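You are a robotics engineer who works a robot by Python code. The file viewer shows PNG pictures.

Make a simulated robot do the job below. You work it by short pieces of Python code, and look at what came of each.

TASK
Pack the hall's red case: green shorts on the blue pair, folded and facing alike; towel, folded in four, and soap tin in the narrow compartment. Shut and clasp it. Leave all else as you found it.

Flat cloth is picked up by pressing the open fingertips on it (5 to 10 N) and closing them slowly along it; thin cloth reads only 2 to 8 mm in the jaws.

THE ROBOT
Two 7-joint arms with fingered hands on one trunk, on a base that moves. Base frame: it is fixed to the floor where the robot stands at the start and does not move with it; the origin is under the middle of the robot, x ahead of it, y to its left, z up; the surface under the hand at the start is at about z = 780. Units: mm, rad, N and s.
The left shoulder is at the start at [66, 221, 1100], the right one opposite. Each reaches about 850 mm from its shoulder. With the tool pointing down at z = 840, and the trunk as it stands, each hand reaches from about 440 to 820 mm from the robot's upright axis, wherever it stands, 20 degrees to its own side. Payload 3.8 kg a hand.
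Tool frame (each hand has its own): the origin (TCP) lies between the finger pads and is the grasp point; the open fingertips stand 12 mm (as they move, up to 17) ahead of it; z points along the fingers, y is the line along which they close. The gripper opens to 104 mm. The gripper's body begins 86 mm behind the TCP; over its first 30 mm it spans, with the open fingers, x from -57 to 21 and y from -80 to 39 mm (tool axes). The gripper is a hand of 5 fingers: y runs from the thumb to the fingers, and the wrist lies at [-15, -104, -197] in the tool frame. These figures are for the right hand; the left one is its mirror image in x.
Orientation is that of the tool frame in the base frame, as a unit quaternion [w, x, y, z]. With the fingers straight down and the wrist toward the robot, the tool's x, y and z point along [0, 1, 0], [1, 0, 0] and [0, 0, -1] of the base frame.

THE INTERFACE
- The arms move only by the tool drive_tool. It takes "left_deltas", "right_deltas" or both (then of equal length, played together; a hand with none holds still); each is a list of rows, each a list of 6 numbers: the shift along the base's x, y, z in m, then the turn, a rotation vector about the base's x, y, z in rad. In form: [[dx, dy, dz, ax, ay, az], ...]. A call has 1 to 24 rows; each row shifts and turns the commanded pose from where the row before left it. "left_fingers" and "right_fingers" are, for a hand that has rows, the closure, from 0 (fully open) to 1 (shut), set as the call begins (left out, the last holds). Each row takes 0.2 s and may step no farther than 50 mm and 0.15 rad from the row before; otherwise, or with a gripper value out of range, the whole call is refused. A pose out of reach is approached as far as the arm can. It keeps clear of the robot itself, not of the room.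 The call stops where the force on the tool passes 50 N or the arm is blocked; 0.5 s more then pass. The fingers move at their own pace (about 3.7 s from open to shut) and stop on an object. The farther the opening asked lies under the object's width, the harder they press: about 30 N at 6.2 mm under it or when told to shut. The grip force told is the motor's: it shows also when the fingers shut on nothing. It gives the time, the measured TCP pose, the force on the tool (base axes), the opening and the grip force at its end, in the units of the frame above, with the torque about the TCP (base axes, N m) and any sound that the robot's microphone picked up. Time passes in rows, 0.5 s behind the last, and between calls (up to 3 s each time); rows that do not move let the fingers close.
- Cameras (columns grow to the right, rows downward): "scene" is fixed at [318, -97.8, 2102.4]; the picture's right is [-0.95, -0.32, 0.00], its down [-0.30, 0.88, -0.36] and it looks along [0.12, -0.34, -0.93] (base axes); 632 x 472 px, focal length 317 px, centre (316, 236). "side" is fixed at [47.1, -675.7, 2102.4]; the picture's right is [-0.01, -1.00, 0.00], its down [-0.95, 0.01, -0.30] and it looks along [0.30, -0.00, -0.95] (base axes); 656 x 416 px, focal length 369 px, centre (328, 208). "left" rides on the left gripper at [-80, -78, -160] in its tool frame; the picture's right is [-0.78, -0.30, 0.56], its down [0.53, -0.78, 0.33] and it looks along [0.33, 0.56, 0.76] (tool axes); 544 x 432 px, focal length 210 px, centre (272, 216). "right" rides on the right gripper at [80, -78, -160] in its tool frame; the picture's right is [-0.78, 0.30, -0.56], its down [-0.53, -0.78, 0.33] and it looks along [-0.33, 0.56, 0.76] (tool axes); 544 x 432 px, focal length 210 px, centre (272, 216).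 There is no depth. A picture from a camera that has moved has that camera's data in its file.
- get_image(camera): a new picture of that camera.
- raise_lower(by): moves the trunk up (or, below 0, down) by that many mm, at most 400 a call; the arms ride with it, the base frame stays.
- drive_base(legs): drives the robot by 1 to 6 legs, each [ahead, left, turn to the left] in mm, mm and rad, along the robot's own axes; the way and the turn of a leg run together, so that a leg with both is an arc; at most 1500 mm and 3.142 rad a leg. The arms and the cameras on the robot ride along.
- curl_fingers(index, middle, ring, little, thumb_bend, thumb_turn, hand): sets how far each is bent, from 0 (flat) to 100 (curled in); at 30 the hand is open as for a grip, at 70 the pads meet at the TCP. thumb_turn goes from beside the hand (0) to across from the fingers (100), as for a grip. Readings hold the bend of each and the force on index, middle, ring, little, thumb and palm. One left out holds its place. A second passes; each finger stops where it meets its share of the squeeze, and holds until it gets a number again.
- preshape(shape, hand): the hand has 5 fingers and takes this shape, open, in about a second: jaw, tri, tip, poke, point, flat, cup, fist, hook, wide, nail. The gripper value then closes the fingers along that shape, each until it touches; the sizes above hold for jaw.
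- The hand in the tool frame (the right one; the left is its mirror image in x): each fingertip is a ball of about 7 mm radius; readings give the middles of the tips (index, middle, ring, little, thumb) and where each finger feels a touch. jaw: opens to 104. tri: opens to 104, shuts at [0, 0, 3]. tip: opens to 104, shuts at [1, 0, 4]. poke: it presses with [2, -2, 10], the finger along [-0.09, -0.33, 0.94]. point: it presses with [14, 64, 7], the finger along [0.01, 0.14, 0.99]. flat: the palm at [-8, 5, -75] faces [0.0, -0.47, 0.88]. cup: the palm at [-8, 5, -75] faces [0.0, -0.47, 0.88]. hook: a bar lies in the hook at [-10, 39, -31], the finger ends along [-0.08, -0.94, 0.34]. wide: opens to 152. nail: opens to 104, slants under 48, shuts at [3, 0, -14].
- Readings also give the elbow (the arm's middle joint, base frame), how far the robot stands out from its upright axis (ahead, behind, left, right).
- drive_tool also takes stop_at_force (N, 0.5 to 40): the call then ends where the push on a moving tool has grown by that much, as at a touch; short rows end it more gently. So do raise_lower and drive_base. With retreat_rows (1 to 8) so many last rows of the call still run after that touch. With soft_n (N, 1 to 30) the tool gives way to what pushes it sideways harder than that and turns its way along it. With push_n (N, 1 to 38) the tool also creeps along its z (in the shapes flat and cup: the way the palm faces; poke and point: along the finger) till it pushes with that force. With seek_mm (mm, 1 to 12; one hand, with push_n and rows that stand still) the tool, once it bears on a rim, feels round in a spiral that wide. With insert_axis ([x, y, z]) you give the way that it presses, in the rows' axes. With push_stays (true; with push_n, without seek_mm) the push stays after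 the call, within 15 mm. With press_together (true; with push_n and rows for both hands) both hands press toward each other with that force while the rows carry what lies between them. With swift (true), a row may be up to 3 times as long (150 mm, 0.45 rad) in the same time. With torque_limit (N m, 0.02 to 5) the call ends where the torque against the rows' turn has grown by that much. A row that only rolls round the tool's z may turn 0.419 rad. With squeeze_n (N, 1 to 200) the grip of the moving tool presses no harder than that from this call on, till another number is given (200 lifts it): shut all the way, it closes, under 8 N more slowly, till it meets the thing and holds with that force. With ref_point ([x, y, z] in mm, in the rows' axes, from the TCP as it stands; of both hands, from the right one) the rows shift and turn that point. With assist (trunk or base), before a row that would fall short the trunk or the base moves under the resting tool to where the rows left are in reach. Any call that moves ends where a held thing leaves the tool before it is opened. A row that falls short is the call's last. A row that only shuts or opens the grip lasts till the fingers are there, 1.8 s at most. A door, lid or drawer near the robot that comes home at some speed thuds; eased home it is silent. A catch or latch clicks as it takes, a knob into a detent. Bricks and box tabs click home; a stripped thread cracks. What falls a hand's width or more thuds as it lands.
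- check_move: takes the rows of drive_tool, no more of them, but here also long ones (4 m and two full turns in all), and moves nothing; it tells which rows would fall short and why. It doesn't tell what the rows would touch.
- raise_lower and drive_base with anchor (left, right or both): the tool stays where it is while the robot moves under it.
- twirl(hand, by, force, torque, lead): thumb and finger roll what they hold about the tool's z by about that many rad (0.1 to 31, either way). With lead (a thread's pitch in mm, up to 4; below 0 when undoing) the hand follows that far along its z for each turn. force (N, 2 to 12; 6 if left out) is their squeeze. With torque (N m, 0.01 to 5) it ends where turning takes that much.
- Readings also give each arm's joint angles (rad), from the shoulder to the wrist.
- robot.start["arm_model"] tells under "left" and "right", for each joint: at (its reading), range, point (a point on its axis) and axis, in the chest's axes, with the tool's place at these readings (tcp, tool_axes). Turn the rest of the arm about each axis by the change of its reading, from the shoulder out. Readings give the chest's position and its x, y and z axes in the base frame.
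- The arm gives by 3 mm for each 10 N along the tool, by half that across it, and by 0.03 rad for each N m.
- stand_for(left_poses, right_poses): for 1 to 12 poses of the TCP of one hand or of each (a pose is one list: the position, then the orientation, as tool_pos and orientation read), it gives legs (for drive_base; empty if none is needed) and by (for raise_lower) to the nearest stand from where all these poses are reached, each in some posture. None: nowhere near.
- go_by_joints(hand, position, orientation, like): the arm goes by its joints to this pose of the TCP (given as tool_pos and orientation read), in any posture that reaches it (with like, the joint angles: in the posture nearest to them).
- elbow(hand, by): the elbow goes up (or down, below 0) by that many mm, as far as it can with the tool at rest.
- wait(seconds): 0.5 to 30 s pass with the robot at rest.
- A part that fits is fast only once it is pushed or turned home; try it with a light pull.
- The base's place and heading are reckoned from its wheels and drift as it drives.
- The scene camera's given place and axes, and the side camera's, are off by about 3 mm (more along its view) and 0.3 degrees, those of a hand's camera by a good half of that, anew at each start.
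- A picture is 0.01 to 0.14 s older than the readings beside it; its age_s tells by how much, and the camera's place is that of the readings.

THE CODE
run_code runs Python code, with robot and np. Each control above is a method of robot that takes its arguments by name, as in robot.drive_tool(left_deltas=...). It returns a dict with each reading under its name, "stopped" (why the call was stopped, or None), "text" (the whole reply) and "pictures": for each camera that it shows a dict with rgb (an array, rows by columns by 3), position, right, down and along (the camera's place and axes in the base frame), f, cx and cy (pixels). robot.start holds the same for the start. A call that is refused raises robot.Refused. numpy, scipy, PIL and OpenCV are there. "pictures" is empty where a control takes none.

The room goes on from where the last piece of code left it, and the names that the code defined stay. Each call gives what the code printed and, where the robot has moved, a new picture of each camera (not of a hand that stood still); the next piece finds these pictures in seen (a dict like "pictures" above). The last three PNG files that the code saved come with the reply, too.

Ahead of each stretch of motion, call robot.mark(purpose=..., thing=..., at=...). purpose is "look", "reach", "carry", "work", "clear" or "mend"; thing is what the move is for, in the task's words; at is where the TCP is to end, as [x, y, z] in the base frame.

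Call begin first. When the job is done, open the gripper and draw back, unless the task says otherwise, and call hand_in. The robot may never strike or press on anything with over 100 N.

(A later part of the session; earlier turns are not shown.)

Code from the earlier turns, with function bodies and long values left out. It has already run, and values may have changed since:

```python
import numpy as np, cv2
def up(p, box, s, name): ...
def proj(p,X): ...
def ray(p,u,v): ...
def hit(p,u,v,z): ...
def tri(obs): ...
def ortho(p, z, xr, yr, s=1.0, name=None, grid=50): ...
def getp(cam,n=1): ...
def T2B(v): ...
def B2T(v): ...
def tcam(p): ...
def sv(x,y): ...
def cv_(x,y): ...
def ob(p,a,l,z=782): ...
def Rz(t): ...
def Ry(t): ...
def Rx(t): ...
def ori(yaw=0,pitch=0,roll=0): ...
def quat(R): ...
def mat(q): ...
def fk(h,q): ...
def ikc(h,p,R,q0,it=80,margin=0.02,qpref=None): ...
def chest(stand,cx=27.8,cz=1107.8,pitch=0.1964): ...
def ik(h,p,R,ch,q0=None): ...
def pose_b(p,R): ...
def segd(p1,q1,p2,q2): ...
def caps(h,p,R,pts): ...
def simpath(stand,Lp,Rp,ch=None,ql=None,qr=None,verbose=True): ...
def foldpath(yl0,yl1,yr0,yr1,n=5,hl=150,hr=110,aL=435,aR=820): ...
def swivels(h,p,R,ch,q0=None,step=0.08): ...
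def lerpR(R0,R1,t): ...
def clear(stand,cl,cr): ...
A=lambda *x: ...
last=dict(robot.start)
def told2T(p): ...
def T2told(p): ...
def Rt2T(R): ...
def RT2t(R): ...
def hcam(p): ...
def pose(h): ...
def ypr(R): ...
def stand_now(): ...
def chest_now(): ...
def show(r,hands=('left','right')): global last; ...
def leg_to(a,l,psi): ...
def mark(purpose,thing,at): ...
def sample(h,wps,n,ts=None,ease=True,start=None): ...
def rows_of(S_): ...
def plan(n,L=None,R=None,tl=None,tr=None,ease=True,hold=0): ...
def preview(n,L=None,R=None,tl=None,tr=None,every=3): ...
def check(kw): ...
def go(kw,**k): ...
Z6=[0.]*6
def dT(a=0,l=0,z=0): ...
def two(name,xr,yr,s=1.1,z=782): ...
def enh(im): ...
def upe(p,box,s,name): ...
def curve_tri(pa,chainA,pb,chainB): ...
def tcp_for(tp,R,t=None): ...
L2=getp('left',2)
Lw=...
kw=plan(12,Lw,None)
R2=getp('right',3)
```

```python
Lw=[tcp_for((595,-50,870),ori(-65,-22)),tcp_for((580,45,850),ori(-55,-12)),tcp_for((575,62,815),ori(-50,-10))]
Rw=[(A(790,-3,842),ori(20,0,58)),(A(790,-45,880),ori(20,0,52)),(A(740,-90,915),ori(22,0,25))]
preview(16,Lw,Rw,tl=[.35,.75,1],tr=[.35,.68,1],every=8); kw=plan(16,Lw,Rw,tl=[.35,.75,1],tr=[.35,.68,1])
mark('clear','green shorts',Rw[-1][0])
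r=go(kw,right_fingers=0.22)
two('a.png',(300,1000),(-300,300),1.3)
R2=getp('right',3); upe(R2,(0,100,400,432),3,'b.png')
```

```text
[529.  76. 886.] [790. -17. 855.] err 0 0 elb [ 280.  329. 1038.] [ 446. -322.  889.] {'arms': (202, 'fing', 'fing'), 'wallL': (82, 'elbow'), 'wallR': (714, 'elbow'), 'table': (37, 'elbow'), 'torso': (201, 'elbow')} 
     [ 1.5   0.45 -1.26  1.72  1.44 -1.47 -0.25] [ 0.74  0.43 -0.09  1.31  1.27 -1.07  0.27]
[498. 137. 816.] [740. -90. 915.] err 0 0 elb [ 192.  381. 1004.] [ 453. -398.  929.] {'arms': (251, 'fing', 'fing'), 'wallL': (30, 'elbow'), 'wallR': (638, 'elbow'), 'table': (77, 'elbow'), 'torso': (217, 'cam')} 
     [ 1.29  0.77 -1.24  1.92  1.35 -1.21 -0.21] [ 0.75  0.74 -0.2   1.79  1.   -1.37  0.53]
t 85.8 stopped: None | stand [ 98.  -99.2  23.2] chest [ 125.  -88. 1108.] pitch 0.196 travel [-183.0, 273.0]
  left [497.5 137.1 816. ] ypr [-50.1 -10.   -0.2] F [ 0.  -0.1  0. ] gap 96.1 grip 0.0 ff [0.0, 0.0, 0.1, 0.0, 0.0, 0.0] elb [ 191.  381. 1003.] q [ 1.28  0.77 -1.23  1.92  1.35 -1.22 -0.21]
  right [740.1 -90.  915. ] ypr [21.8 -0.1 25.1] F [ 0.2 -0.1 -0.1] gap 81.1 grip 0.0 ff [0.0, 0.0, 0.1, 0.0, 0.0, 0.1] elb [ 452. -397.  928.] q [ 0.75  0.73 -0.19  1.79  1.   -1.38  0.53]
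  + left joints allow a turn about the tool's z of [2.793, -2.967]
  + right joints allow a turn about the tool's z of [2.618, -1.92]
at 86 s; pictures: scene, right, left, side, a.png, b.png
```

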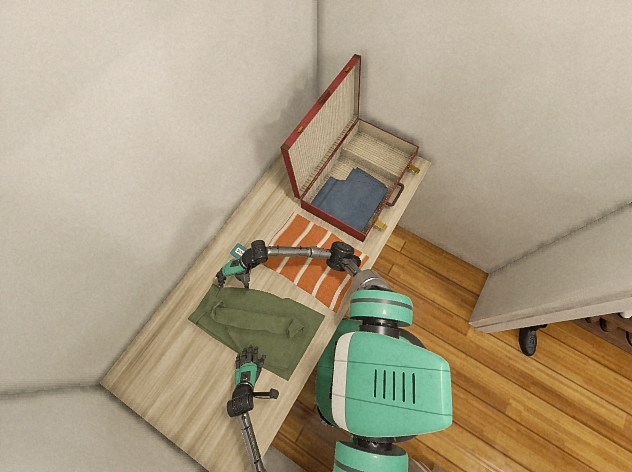

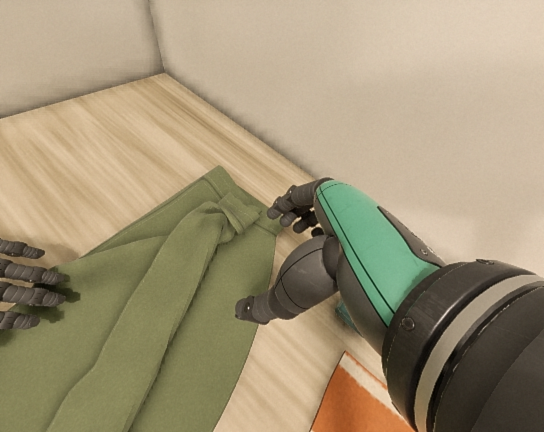

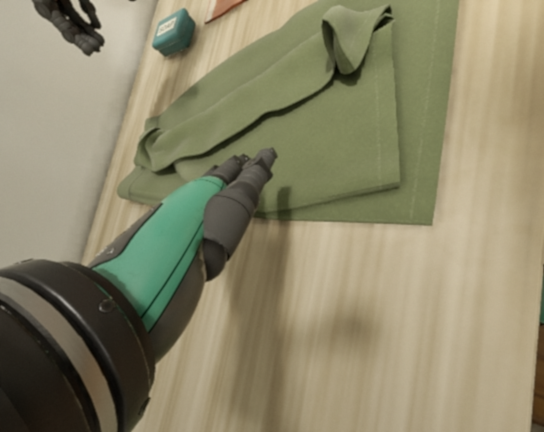

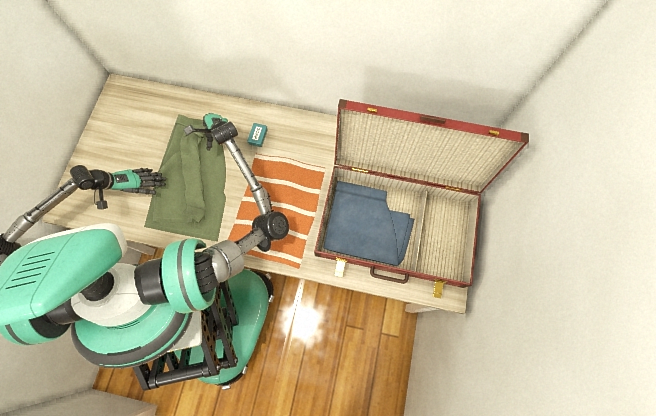

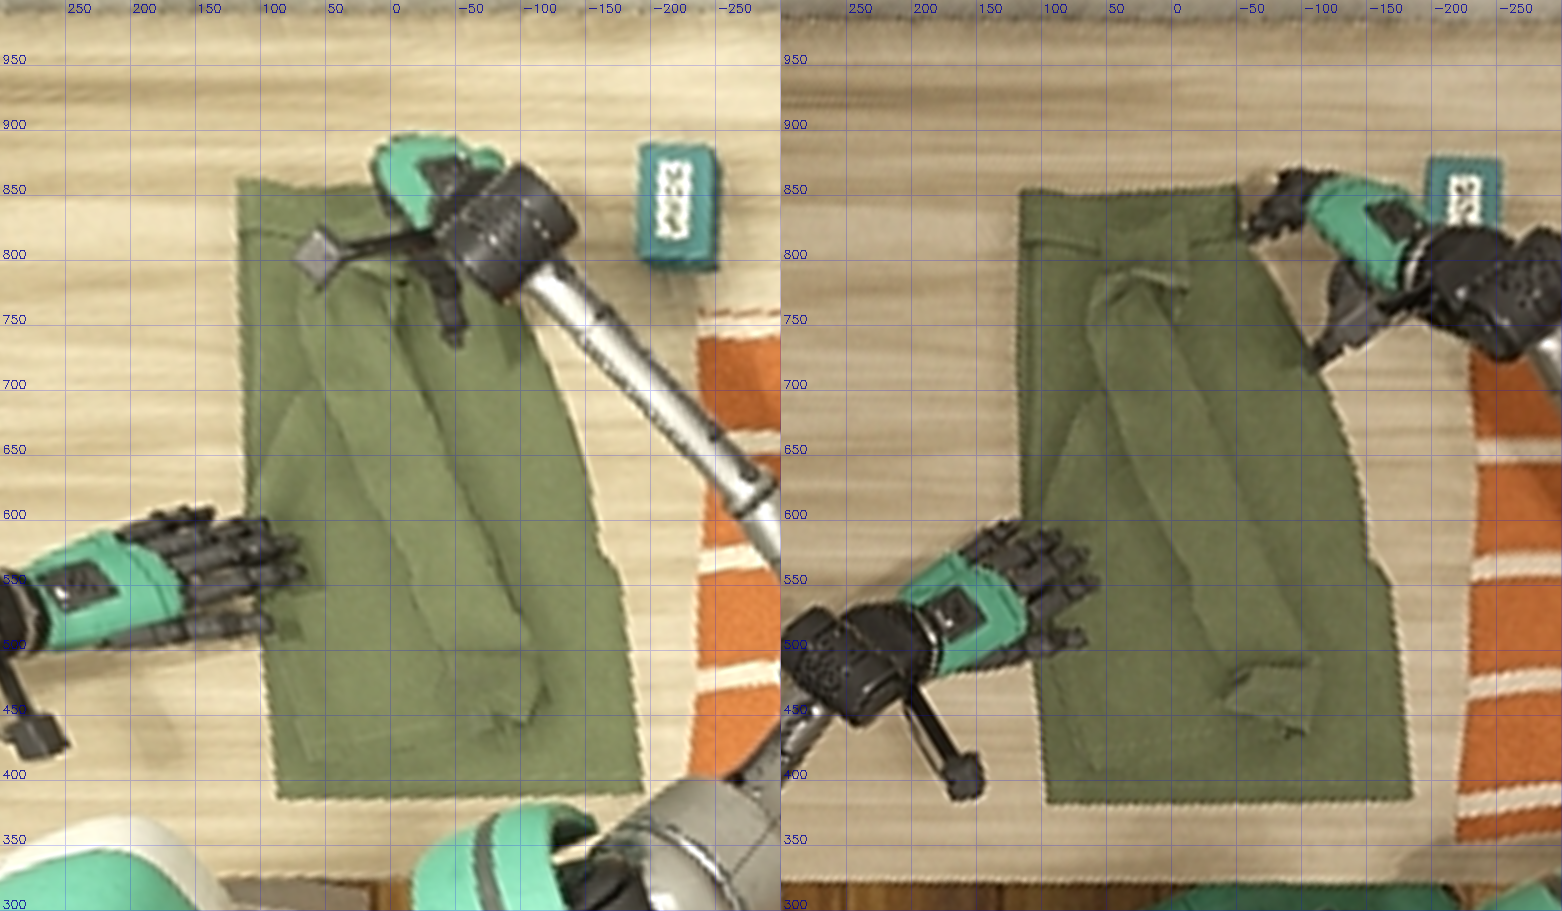

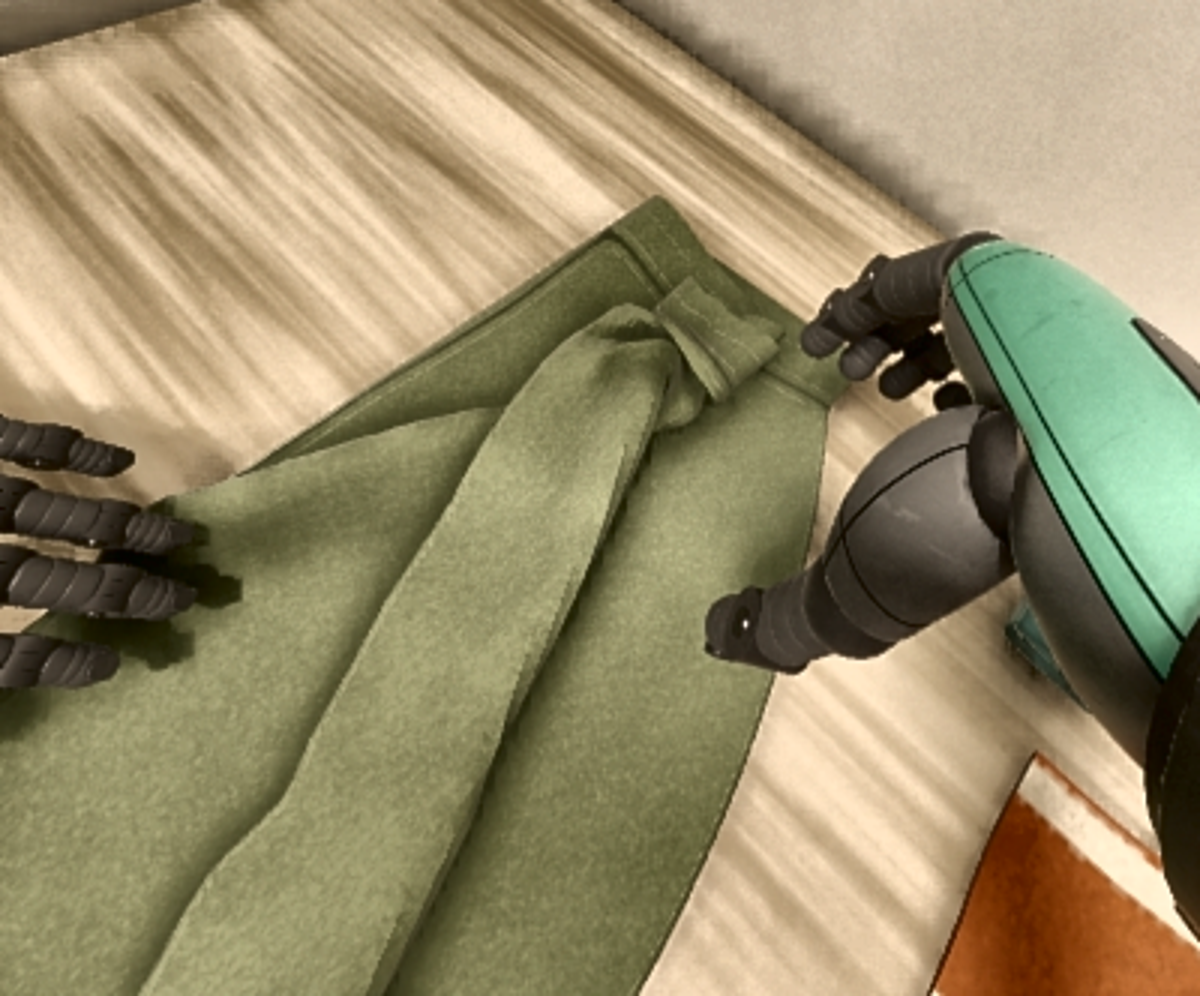

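```python
Lw=[tcp_for((575,62,804),ori(-50,-10))]
Rw=[(A(630,-35,870),ori(24,0,8)),(A(605,-14,816),ori(24,0,4))]
preview(10,Lw,Rw,tr=[.7,1],every=10); kw=plan(10,Lw,Rw,tr=[.7,1])
mark('mend','green shorts',Rw[-1][0])
r=go(kw)
r=go(dict(left_deltas=[dT(0,0,-2)]*9),stop_at_force=6)
R2=getp('right',3); upe(R2,(0,100,400,432),3,'b.png')
```

```text
[498. 137. 805.] [605. -14. 816.] err 0 0 elb [191. 380. 999.] [ 427. -374.  890.] {'arms': (85, 'hand', 'cam'), 'wallL': (31, 'elbow'), 'wallR': (662, 'elbow'), 'table': (38, 'elbow'), 'torso': (217, 'elbow')} 
     [ 1.27  0.77 -1.24  1.91  1.33 -1.2  -0.22] [ 0.64  0.64 -0.63  2.16  0.41 -1.54  0.84]
t 88.5 stopped: None | stand [ 98.  -99.3  23.2] chest [ 125.  -88. 1108.] pitch 0.196 travel [-183.0, 273.0]
  left [498.6 136.  806.2] ypr [-50.1 -10.   -0. ] F [ 0.  -0.2  0.1] gap 96.1 grip 0.0 ff [0.1, 0.1, 0.0, 0.1, 0.0, 0.1] elb [192. 379. 999.] q [ 1.27  0.77 -1.24  1.91  1.33 -1.2  -0.22]
  right [605.2 -13.6 816.4] ypr [24.2 -0.1  3.8] F [ 0.2  0.  -0.3] gap 81.1 grip 0.1 ff [0.0, 0.1, 0.0, 0.0, 0.0, 0.0] elb [ 431. -375.  893.] q [ 0.65  0.65 -0.65  2.16  0.42 -1.53  0.85]
  + left joints allow a turn about the tool's z of [2.793, -2.967]
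  + right joints allow a turn about the tool's z of [0.698, -3.84]
t 90.6 stopped: None | stand [ 98.  -99.2  23.4] chest [ 124.  -88. 1108.] pitch 0.195 travel [-183.0, 273.0]
  left [499.2 136.5 789.5] ypr [-49.9  -9.5   0.1] F [-0.9  0.7  3.8] gap 96.1 grip 0.1 ff [0.1, 0.0, 0.0, 0.0, 0.0, 0.0] elb [189. 378. 992.] q [ 1.24  0.76 -1.25  1.9   1.3  -1.16 -0.24]
  right [604.9 -13.4 816.6] ypr [24.2 -0.1  3.8] F [ 0.  -0.1  0. ] gap 81.1 grip 0.2 ff [0.0, 0.0, 0.1, 0.0, 0.0, 0.0] elb [ 431. -375.  893.] q [ 0.65  0.65 -0.65  2.15  0.42 -1.53  0.85]
  + left joints allow a turn about the tool's z of [2.793, -2.967]
at 91 s; pictures: scene, right, left, side, b.png
```

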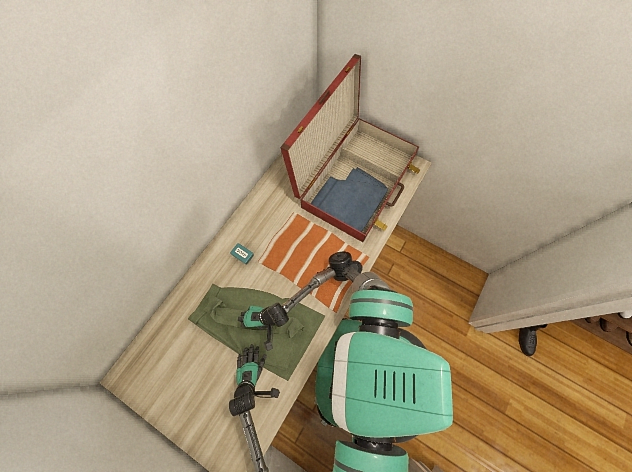

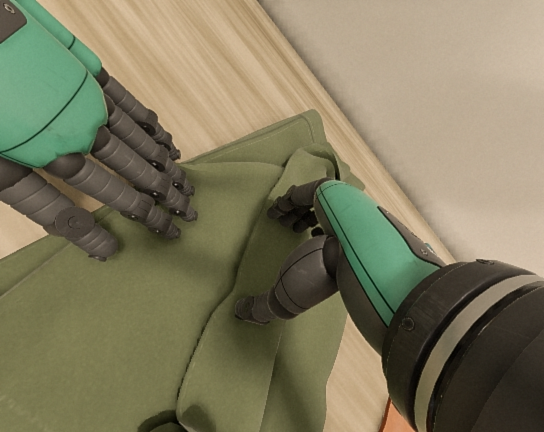

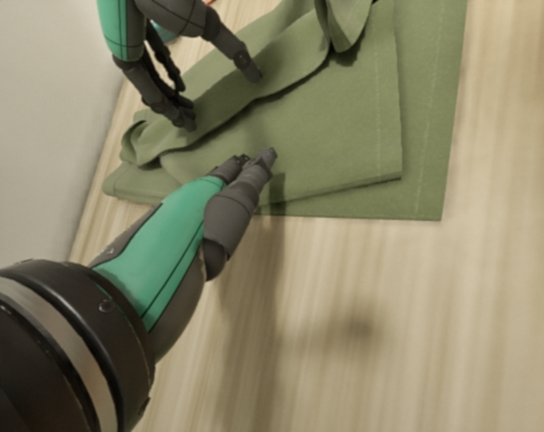

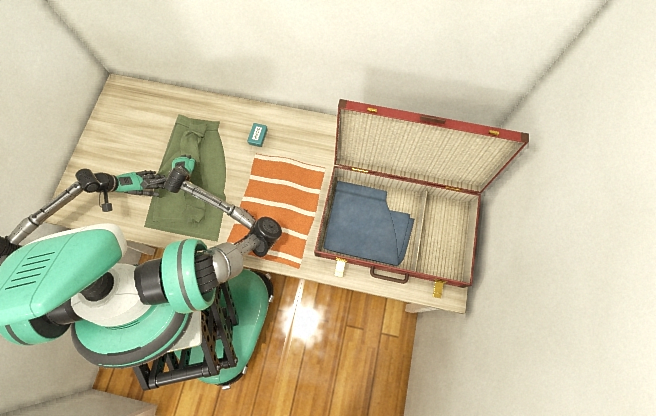

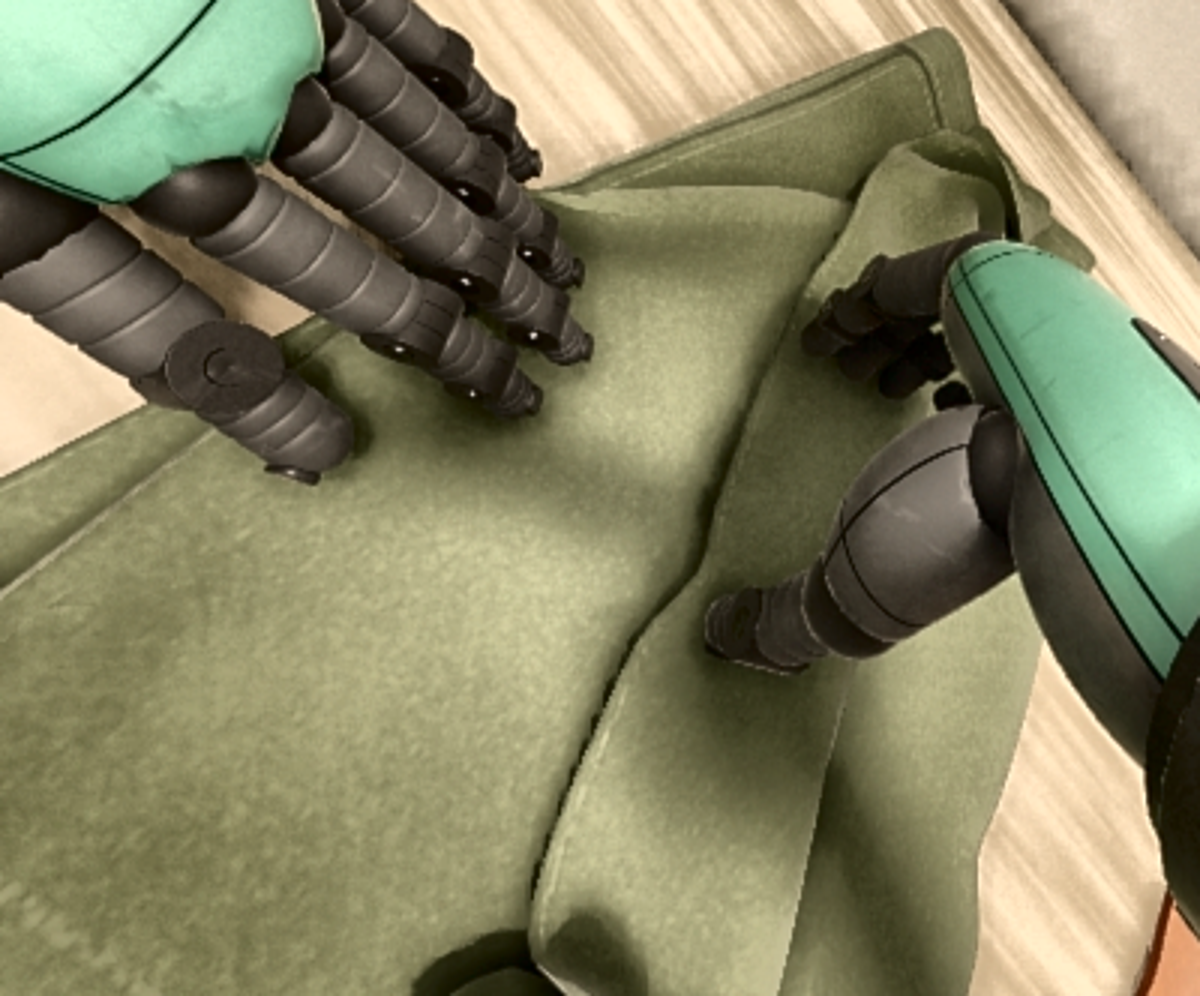

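```python
r=go(dict(left_deltas=[dT(0,0,-1)]*3,right_deltas=[dT(0,2,-5)]*3))
r=go(dict(right_deltas=[Z6]*3),push_n=3)
p,R=pose('right')
Rw=[(A(606,-80,p[2]),ori(18,0,4))]
mark('mend','green shorts',[607,-150,798])
r=go(plan(8,None,Rw),push_n=3)
R2=getp('right',3); upe(R2,(0,100,400,432),3,'b.png'); upe(getp('left',3),(80,0,480,260),3,'c.png')
```

```text
t 91.7 stopped: None | stand [ 98.  -99.3  23.4] chest [ 124.  -88. 1108.] pitch 0.195 travel [-183.0, 273.0]
  left [499.8 136.3 787.9] ypr [-50.   -8.8   0.1] F [-0.6  0.6  5.9] gap 96.1 grip 0.0 ff [0.0, 0.0, 0.0, 0.1, 0.0, 0.0] elb [187. 378. 991.] q [ 1.23  0.77 -1.25  1.9   1.3  -1.15 -0.24]
  right [604.2  -7.4 801.8] ypr [24.3 -0.   3.7] F [ 0.1 -0.3  0.4] gap 81.1 grip 0.1 ff [0.0, 0.1, 0.0, 0.0, 0.0, 0.1] elb [ 427. -372.  889.] q [ 0.64  0.64 -0.67  2.13  0.38 -1.5   0.86]
  + left joints allow a turn about the tool's z of [2.793, -2.443]
  + right joints allow a turn about the tool's z of [0.698, -3.84]
t 92.9 stopped: None | stand [ 98.  -99.3  23.2] chest [ 124.  -88. 1108.] pitch 0.195 travel [-183.0, 273.0]
  left [499.5 135.  788.3] ypr [-50.   -8.7   0.2] F [ 0.7 -0.4  5.5] gap 96.1 grip 0.0 ff [0.0, 0.0, 0.0, 0.0, 0.1, 0.1] elb [187. 378. 991.] q [ 1.23  0.77 -1.25  1.9   1.3  -1.15 -0.24]
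  right [603.9  -7.7 799.3] ypr [24.2  0.2  3.7] F [ 0.  -0.5  2.5] gap 81.4 grip 0.1 ff [0.0, 0.1, 0.0, 0.0, 0.0, 0.0] elb [ 425. -373.  888.] q [ 0.63  0.64 -0.67  2.13  0.37 -1.49  0.86]
  + left_mean force [0.33, -0.23, 5.28]
  + right_mean force [0.0, -0.36, 1.32]
  + right joints allow a turn about the tool's z of [0.698, -3.84]
t 94.9 stopped: None | stand [ 98.  -99.3  23.2] chest [ 124.  -88. 1108.] pitch 0.195 travel [-183.0, 273.0]
  left [499.7 134.6 788.6] ypr [-50.   -8.6   0.2] F [ 1.8 -1.4  5.8] gap 96.1 grip 0.1 ff [0.0, 0.0, 0.0, 0.0, 0.0, 0.0] elb [187. 378. 991.] q [ 1.23  0.77 -1.25  1.9   1.3  -1.14 -0.24]
  right [606.6 -78.9 798.4] ypr [18.5  0.2  4. ] F [-0.1  2.4  4.2] gap 81.1 grip 0.0 ff [0.0, 0.1, 0.0, 0.0, 0.0, 0.1] elb [ 400. -435.  907.] q [ 0.45  0.83 -0.51  2.26  0.43 -1.44  0.92]
  + right joints allow a turn about the tool's z of [0.698, -4.014]
at 96 s; pictures: scene, right, side, b.png, c.png
```

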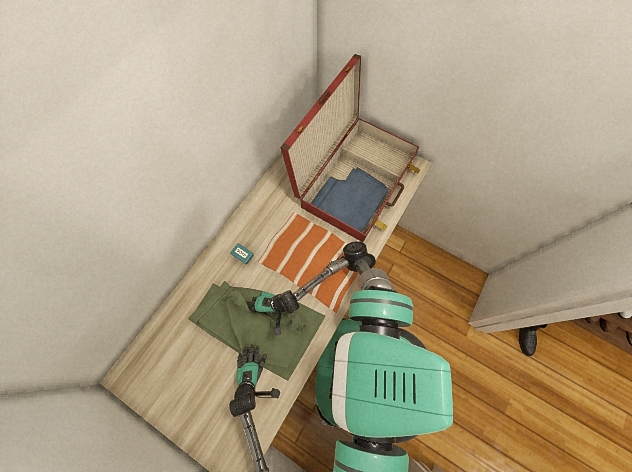

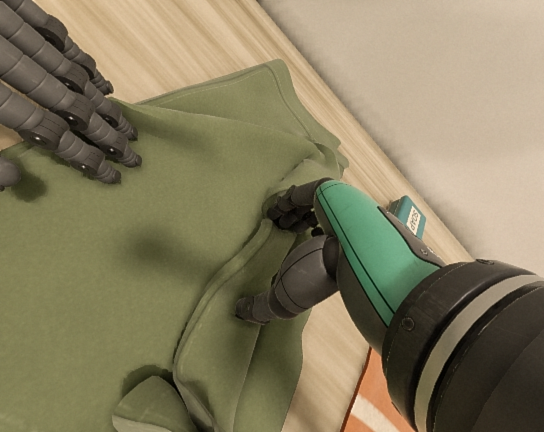

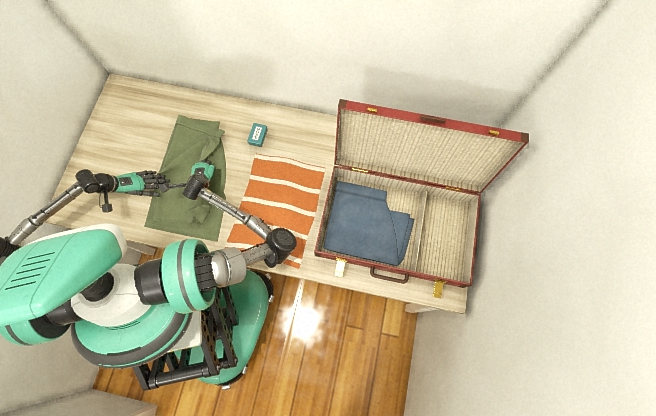

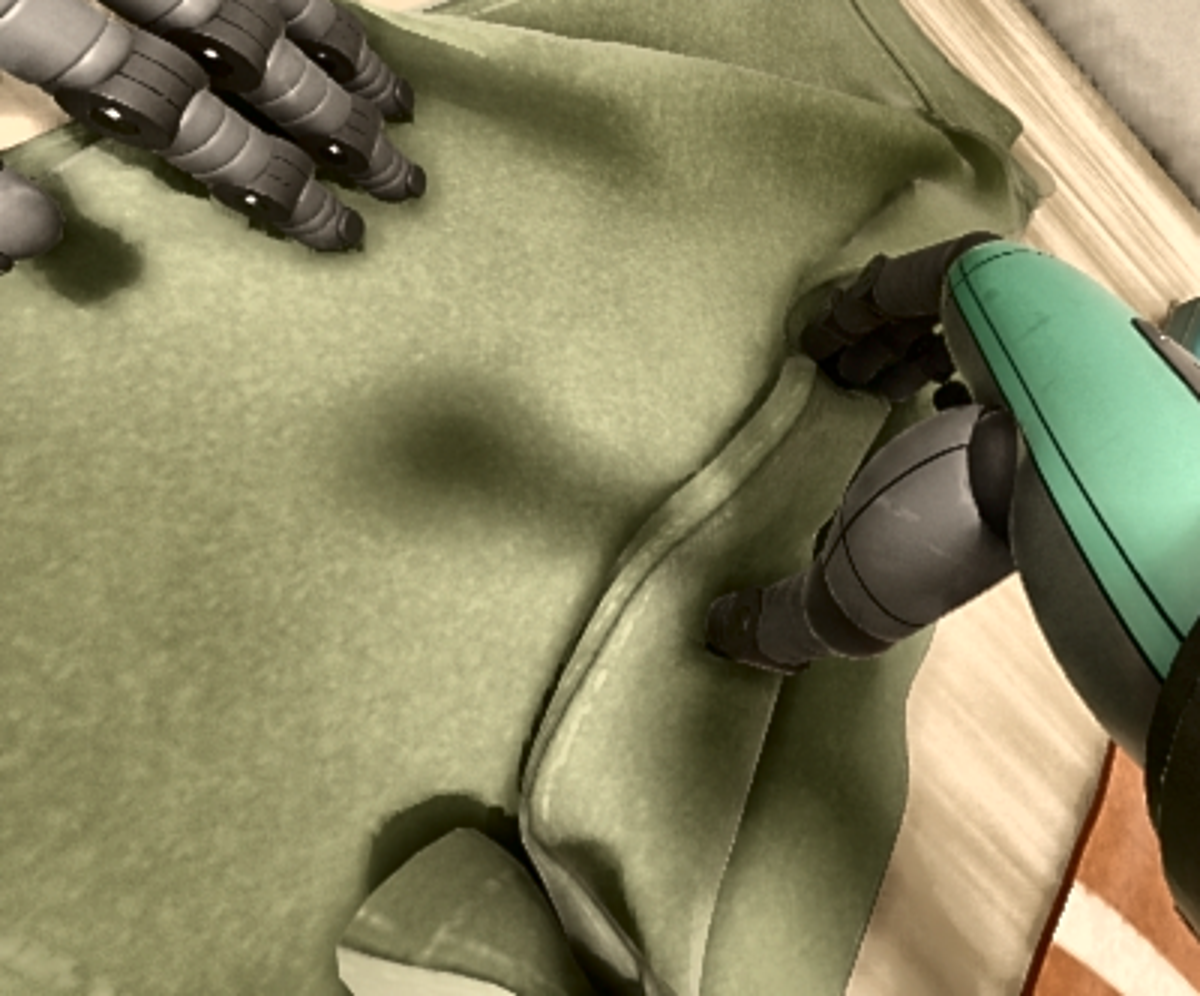

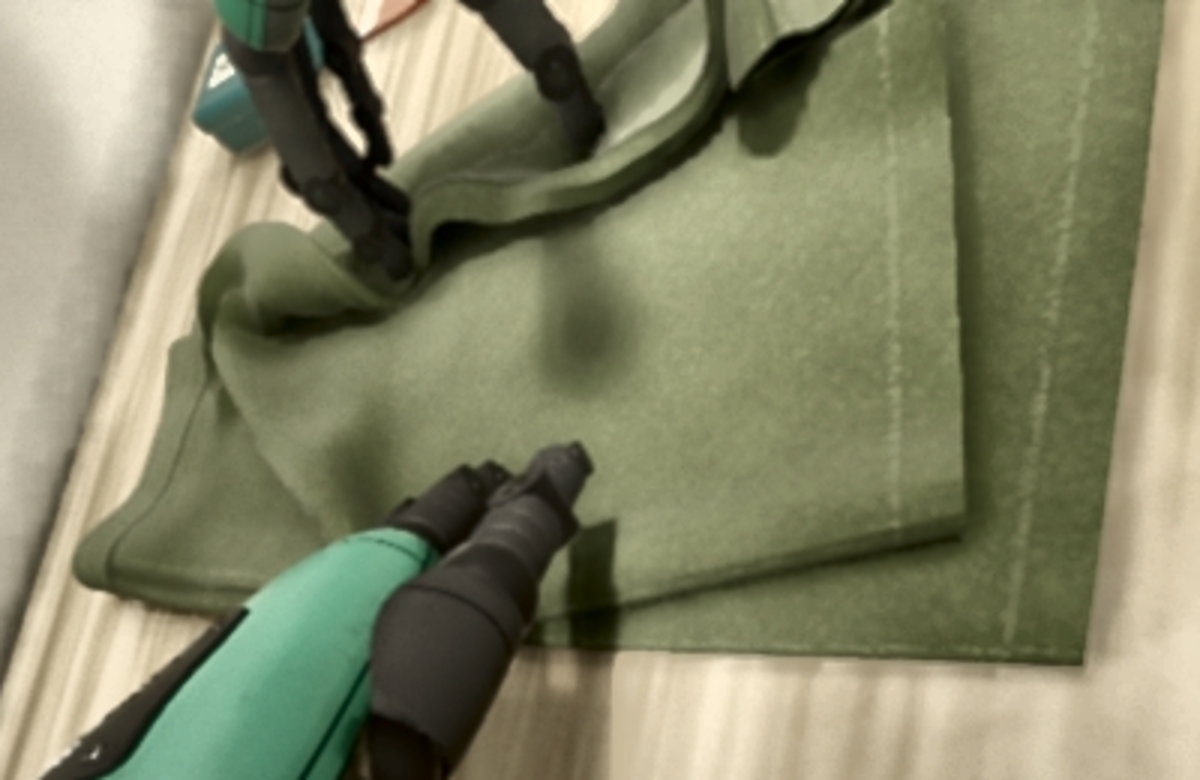

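```python
p,R=pose('right')
Rw=[(A(612,-170,p[2]),ori(14,0,4))]
preview(9,None,Rw,every=9)
sm=sample('right',Rw,9); q=np.array(last['right_joint angles'])
for pp,RR in sm: q,e,er,pts=ik('right',pp,RR,chest_now(),q)
el=pts[3]; d=np.linalg.norm([max(413-el[0],0),max(el[1]+548,0),max(el[2]-855,0)]); print('elbow to case',d)
if d>90:
    r=go(plan(9,None,Rw),push_n=3)
    R2=getp('right',3); upe(R2,(0,100,400,432),3,'b.png'); upe(getp('left',3),(80,0,480,260),3,'c.png'); two('a.png',(300,1000),(-300,300),1.3)
```

```text
[500. 135. 789.] [ 612. -170.  798.] err 0 0 elb [186. 378. 991.] [ 367. -516.  981.] {'arms': (215, 'hand', 'cam'), 'wallL': (33, 'elbow'), 'wallR': (520, 'elbow'), 'table': (129, 'elbow'), 'torso': (216, 'cam')} 
     [ 1.23  0.77 -1.25  1.9   1.3  -1.14 -0.24] [ 0.08  1.17 -0.17  2.35  0.6  -1.23  1.02]
elbow to case 135.08387170989104
t 98.0 stopped: None | stand [ 98.  -99.3  23.2] chest [ 124.  -88. 1108.] pitch 0.195 travel [-183.0, 273.0]
  left [499.7 134.6 788.5] ypr [-50.1  -8.6   0.2] F [ 1.2 -1.2  5.7] gap 96.1 grip 0.0 ff [0.0, 0.1, 0.0, 0.1, 0.0, 0.1] elb [187. 378. 991.] q [ 1.23  0.77 -1.25  1.9   1.3  -1.14 -0.24]
  right [ 611.  -170.5  793.2] ypr [13.5 -0.2  4.1] F [-0.5  0.9  2.9] gap 81.8 grip 0.0 ff [0.1, 2.9, 0.0, 0.1, 0.0, 0.0] elb [ 363. -513.  971.] q [ 0.06  1.14 -0.15  2.35  0.58 -1.24  1.  ]
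  + right_touch [None, [-15.6, 47.9, 12.1], None, None, None]
  + right joints allow a turn about the tool's z of [0.873, -4.014]
at 98 s; pictures: scene, right, side, b.png, c.png, a.png
```

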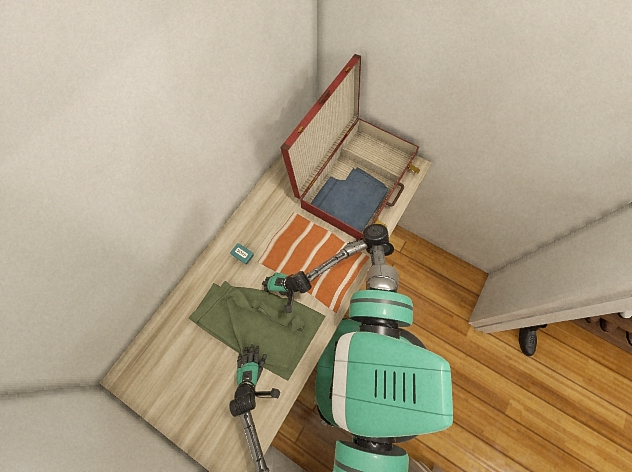

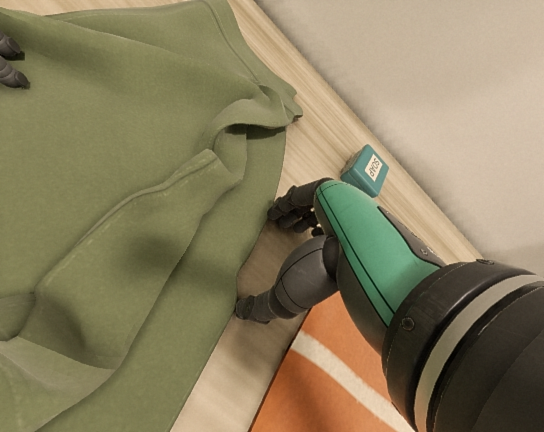

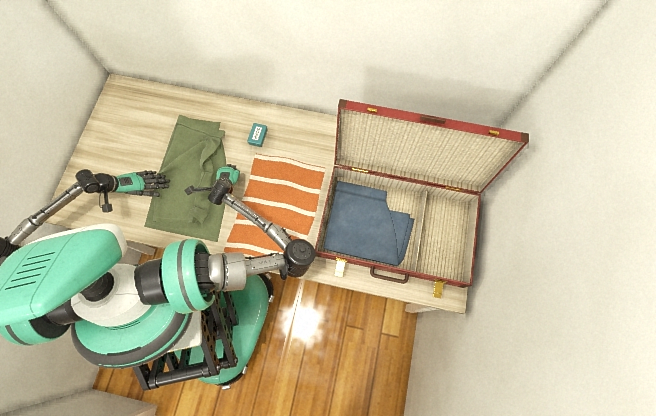

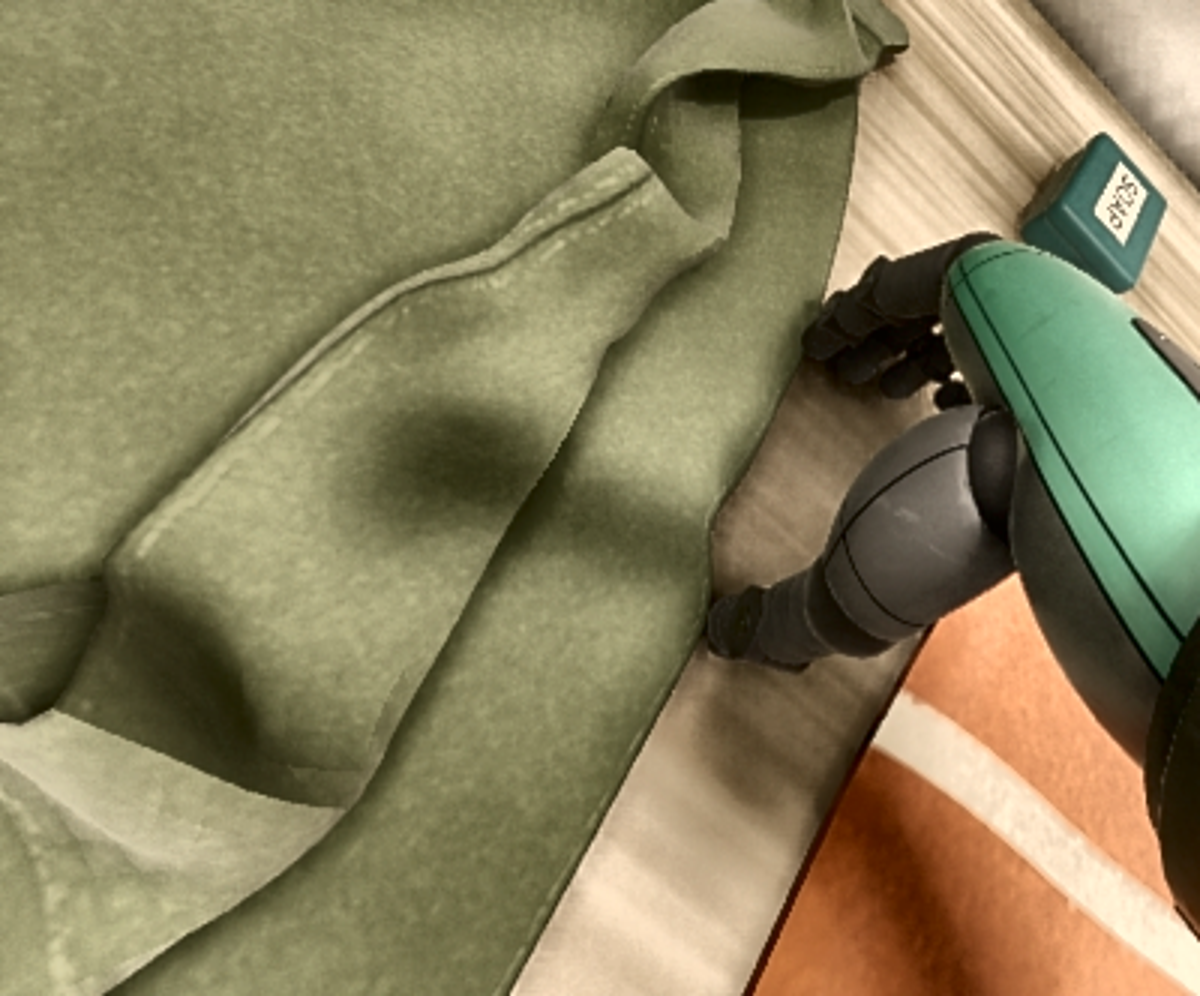

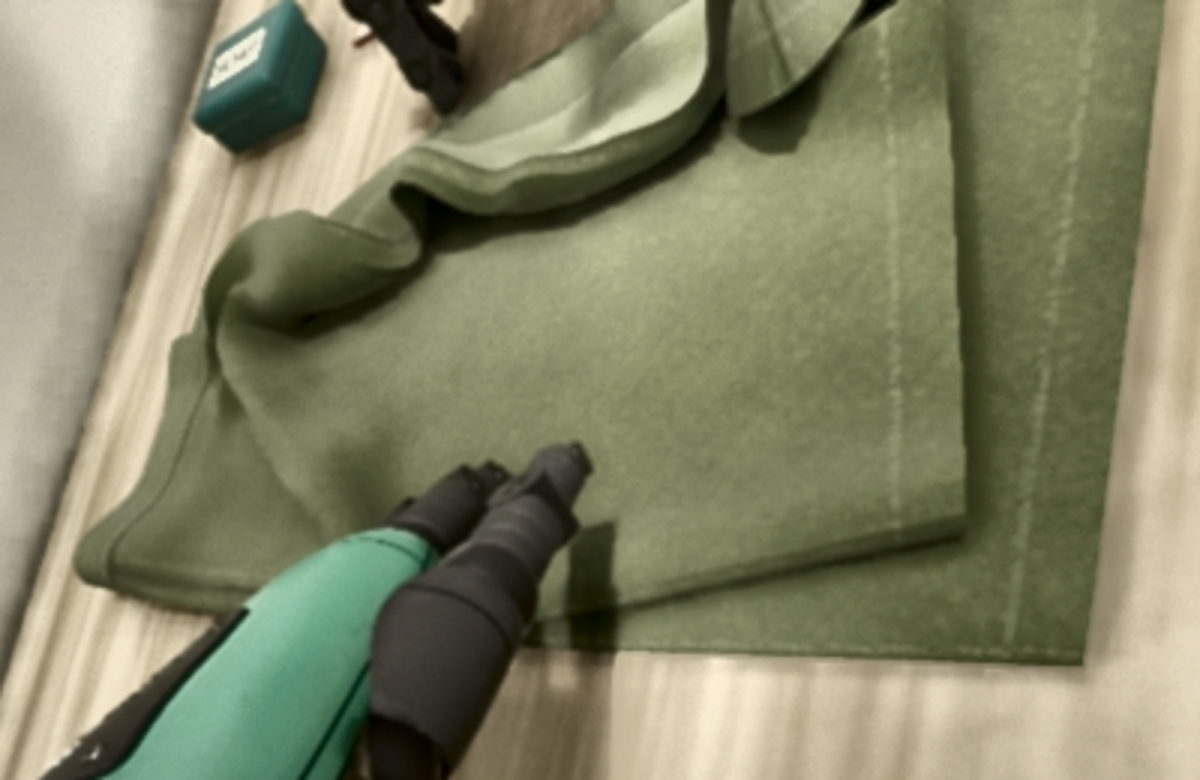

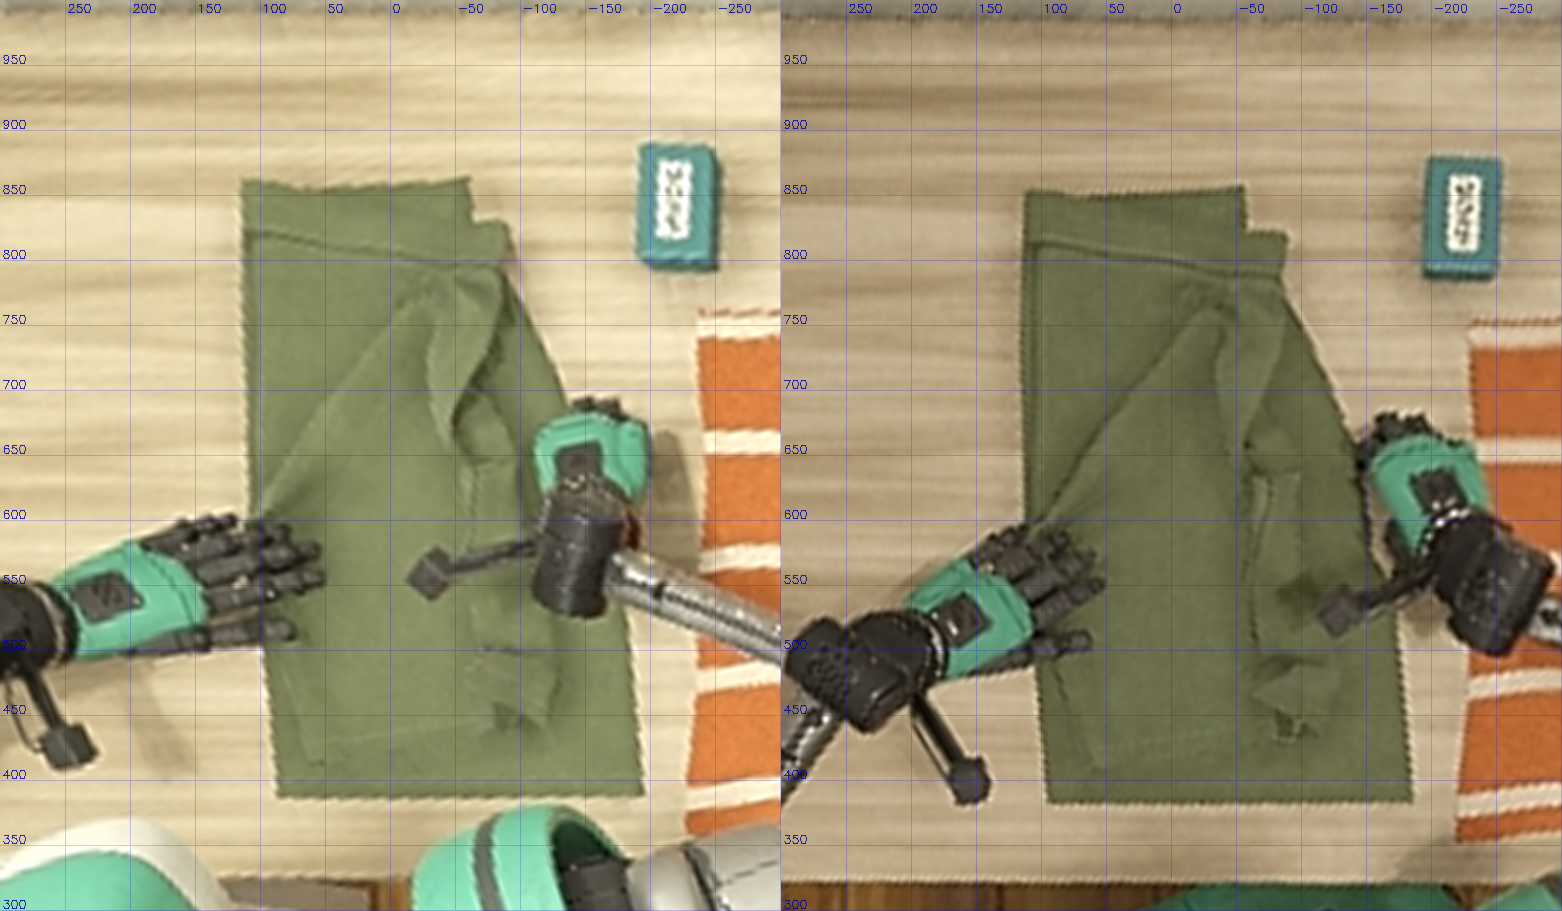

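```python
L2=getp('left',3); R2=getp('right',3)
ledge=[(80+x/3,y/3) for x,y in [(405,186),(435,203),(490,215),(570,203),(660,162),(715,100),(720,20)]]
redge=[(x/3,100+y/3) for x,y in [(635,150),(610,152),(520,215),(400,285),(300,365),(200,470),(105,570),(60,710)]]
curve_tri(hcam(L2),ledge,hcam(R2),redge)
Rr=ori(85,-25); tipR=A(-10.6,47.6,3.9)
Rp=[tcp_for((605,-30,800),Rr,tipR),tcp_for((605,-170,797),ori(85,-15),tipR)]
simpath(stand_now(),[pose('left')]*2,Rp,chest_now(),np.array(last['left_joint angles']),np.array(last['right_joint angles']))
Rr=ori(70,-15)
Rp=[tcp_for((605,-30,800),Rr,tipR),tcp_for((605,-170,797),ori(70,-15),tipR)]
simpath(stand_now(),[pose('left')]*2,Rp,chest_now(),np.array(last['left_joint angles']),np.array(last['right_joint angles']))
```

```text
(array([618.1, -71.9, 820.9]), array([0., 0.]))
(array([608.6, -69.1, 812.4]), array([0.1, 0.1]))
(array([585.5, -64.9, 803.4]), array([0.1, 0.1]))
(array([550.7, -64.3, 798.4]), array([0.1, 0.1]))
(array([515.9, -71.3, 796.9]), array([0., 0.]))
(array([496.2, -81.7, 802.6]), array([0.1, 0.1]))
(array([491.3, -91.5, 817.5]), array([0., 0.]))
[500. 135. 788.] [591. -70. 824.] err 0 0 elb [186. 378. 991.] [ 480. -372.  950.] {'arms': (96, 'fing', 'fing'), 'wallL': (33, 'elbow'), 'wallR': (664, 'elbow'), 'table': (98, 'elbow'), 'torso': (216, 'cam')} 
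     [ 1.23  0.77 -1.25  1.9   1.3  -1.14 -0.24] [ 0.97  0.73 -0.76  1.9   1.12 -1.71 -0.23]
[500. 135. 788.] [ 591. -214.  813.] err 0 0 elb [186. 378. 991.] [ 397. -523. 1047.] {'arms': (236, 'fing', 'fing'), 'wallL': (33, 'elbow'), 'wallR': (513, 'elbow'), 'table': (134, 'wrist'), 'torso': (216, 'cam')} 
     [ 1.23  0.77 -1.25  1.9   1.3  -1.14 -0.24] [ 0.42  1.4  -0.36  2.1   1.55 -1.21 -0.53]
[500. 135. 788.] [580. -69. 816.] err 0 0 elb [186. 378. 991.] [ 453. -412.  942.] {'arms': (105, 'fing', 'fing'), 'wallL': (33, 'elbow'), 'wallR': (624, 'elbow'), 'table': (90, 'elbow'), 'torso': (216, 'cam')} 
     [ 1.23  0.77 -1.25  1.9   1.3  -1.14 -0.24] [ 0.79  0.84 -0.65  2.06  1.06 -1.51  0.03]
[500. 135. 788.] [ 580. -209.  813.] err 0 0 elb [186. 378. 991.] [ 391. -530. 1068.] {'arms': (237, 'fing', 'fing'), 'wallL': (33, 'elbow'), 'wallR': (506, 'elbow'), 'table': (134, 'wrist'), 'torso': (216, 'cam')} 
     [ 1.23  0.77 -1.25  1.9   1.3  -1.14 -0.24] [ 0.3   1.48 -0.3   2.19  1.45 -1.1  -0.19]
at 98 s; pictures: none, as the robot has not moved
```

```python
Rw=[(A(612,-160,850),ori(30,-5,2)),tcp_for((607,-70,865),ori(70,-18),tipR),tcp_for((605,-36,825),ori(85,-20),tipR),tcp_for((605,-36,795),ori(85,-20),tipR)]
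preview(16,None,Rw,tr=[.25,.6,.82,1],every=8)
mark('mend','green shorts',Rw[-1][0])
r=go(plan(16,None,Rw,tr=[.25,.6,.82,1]))
Rw=[tcp_for((602,-148,794.5),ori(85,-20),tipR)]
r=go(plan(10,None,Rw))
R2=getp('right',3); upe(R2,(0,100,400,432),3,'b.png'); upe(getp('left',3),(80,0,480,260),3,'c.png'); two('a.png',(300,1000),(-300,300),1.3)
```

```text
[500. 135. 788.] [ 588. -124.  880.] err 0 0 elb [186. 378. 991.] [ 447. -452.  977.] {'arms': (176, 'fing', 'fing'), 'wallL': (33, 'elbow'), 'wallR': (584, 'elbow'), 'table': (125, 'elbow'), 'torso': (216, 'cam')} 
     [ 1.23  0.77 -1.25  1.9   1.3  -1.14 -0.24] [ 0.78  1.01 -0.47  2.17  1.2  -1.6   0.18]
[500. 135. 788.] [591. -78. 815.] err 0 0 elb [186. 378. 991.] [ 467. -397.  948.] {'arms': (105, 'fing', 'fing'), 'wallL': (33, 'elbow'), 'wallR': (639, 'elbow'), 'table': (96, 'elbow'), 'torso': (216, 'cam')} 
     [ 1.23  0.77 -1.25  1.9   1.3  -1.14 -0.24] [ 0.88  0.81 -0.71  1.95  1.15 -1.6  -0.26]
Traceback (most recent call last):
  File "code49", line 5, in <module>
    r=go(plan(16,None,Rw,tr=[.25,.6,.82,1]))
         ~~~~^^^^^^^^^^^^^^^^^^^^^^^^^^^^^^
  File "code11", line 60, in plan
    assert m1<=0.05 and m2<=0.15,(k,m1,m2)
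           ^^^^^^^^^^^^^^^^^^^^^
AssertionError: ('right_deltas', np.float64(0.01956708767387613), np.float64(0.18430931620108582))
at 98 s; pictures: none, as the robot has not moved
```

```python
Rw=[(A(610,-160,850),ori(38,-6,2)),tcp_for((607,-70,865),ori(70,-17),tipR),tcp_for((605,-36,825),ori(84,-20),tipR),tcp_for((605,-36,795),ori(85,-20),tipR)]
r=go(plan(16,None,Rw,tr=[.3,.62,.84,1]))
Rw=[tcp_for((602,-148,794.5),ori(85,-20),tipR)]
r=go(plan(10,None,Rw))
R2=getp('right',3); upe(R2,(0,100,400,432),3,'b.png'); upe(getp('left',3),(80,0,480,260),3,'c.png'); two('a.png',(300,1000),(-300,300),1.3)
```

```text
Traceback (most recent call last):
  File "code50", line 3, in <module>
    r=go(plan(16,None,Rw,tr=[.3,.62,.84,1]))
         ~~~~^^^^^^^^^^^^^^^^^^^^^^^^^^^^^^
  File "code11", line 60, in plan
    assert m1<=0.05 and m2<=0.15,(k,m1,m2)
           ^^^^^^^^^^^^^^^^^^^^^
AssertionError: ('right_deltas', np.float64(0.02011034240267161), np.float64(0.15876763930703772))
at 98 s; pictures: none, as the robot has not moved
```

```python
r=go(plan(18,None,Rw,tr=[.3,.62,.84,1]))
Rw=[tcp_for((602,-148,794.5),ori(85,-20),tipR)]
r=go(plan(10,None,Rw))
R2=getp('right',3); upe(R2,(0,100,400,432),3,'b.png'); upe(getp('left',3),(80,0,480,260),3,'c.png'); two('a.png',(300,1000),(-300,300),1.3)
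```

```text
t 102.8 stopped: None | stand [ 98.  -99.2  23.4] chest [ 124.  -88. 1108.] pitch 0.195 travel [-183.0, 273.0]
  left [499.6 134.9 788.8] ypr [-50.1  -8.5   0.2] F [-0.   0.1  6.6] gap 96.1 grip 0.0 ff [0.0, 0.1, 0.0, 0.0, 0.0, 0.1] elb [186. 379. 991.] q [ 1.23  0.77 -1.25  1.9   1.3  -1.14 -0.24]
  right [591.4 -78.5 813.4] ypr [ 85.  -20.2   0.1] F [-0.4 -0.2  0.5] gap 81.9 grip 0.1 ff [0.0, 0.1, 0.1, 0.0, 0.0, 0.0] elb [ 466. -395.  945.] q [ 0.87  0.8  -0.7   1.94  1.14 -1.61 -0.27]
  + right joints allow a turn about the tool's z of [2.967, -2.793]
t 105.3 stopped: None | stand [ 98.  -99.3  23.4] chest [ 124.  -88. 1108.] pitch 0.195 travel [-183.0, 273.0]
  left [499.5 134.7 788.3] ypr [-50.1  -8.7   0.2] F [ 0.5 -0.8  5.9] gap 96.1 grip 0.0 ff [0.1, 0.0, 0.0, 0.1, 0.0, 0.0] elb [187. 378. 991.] q [ 1.23  0.77 -1.25  1.9   1.3  -1.14 -0.24]
  right [ 587.4 -189.7  814.9] ypr [ 85.  -19.8  -0. ] F [-0.1  0.5  0.1] gap 81.8 grip 0.0 ff [0.1, 0.0, 0.0, 0.0, 0.0, 0.1] elb [ 417. -494. 1001.] q [ 0.59  1.2  -0.46  2.1   1.37 -1.43 -0.42]
  + right joints allow a turn about the tool's z of [1.571, -2.967]
at 105 s; pictures: scene, right, side, b.png, c.png, a.png
```

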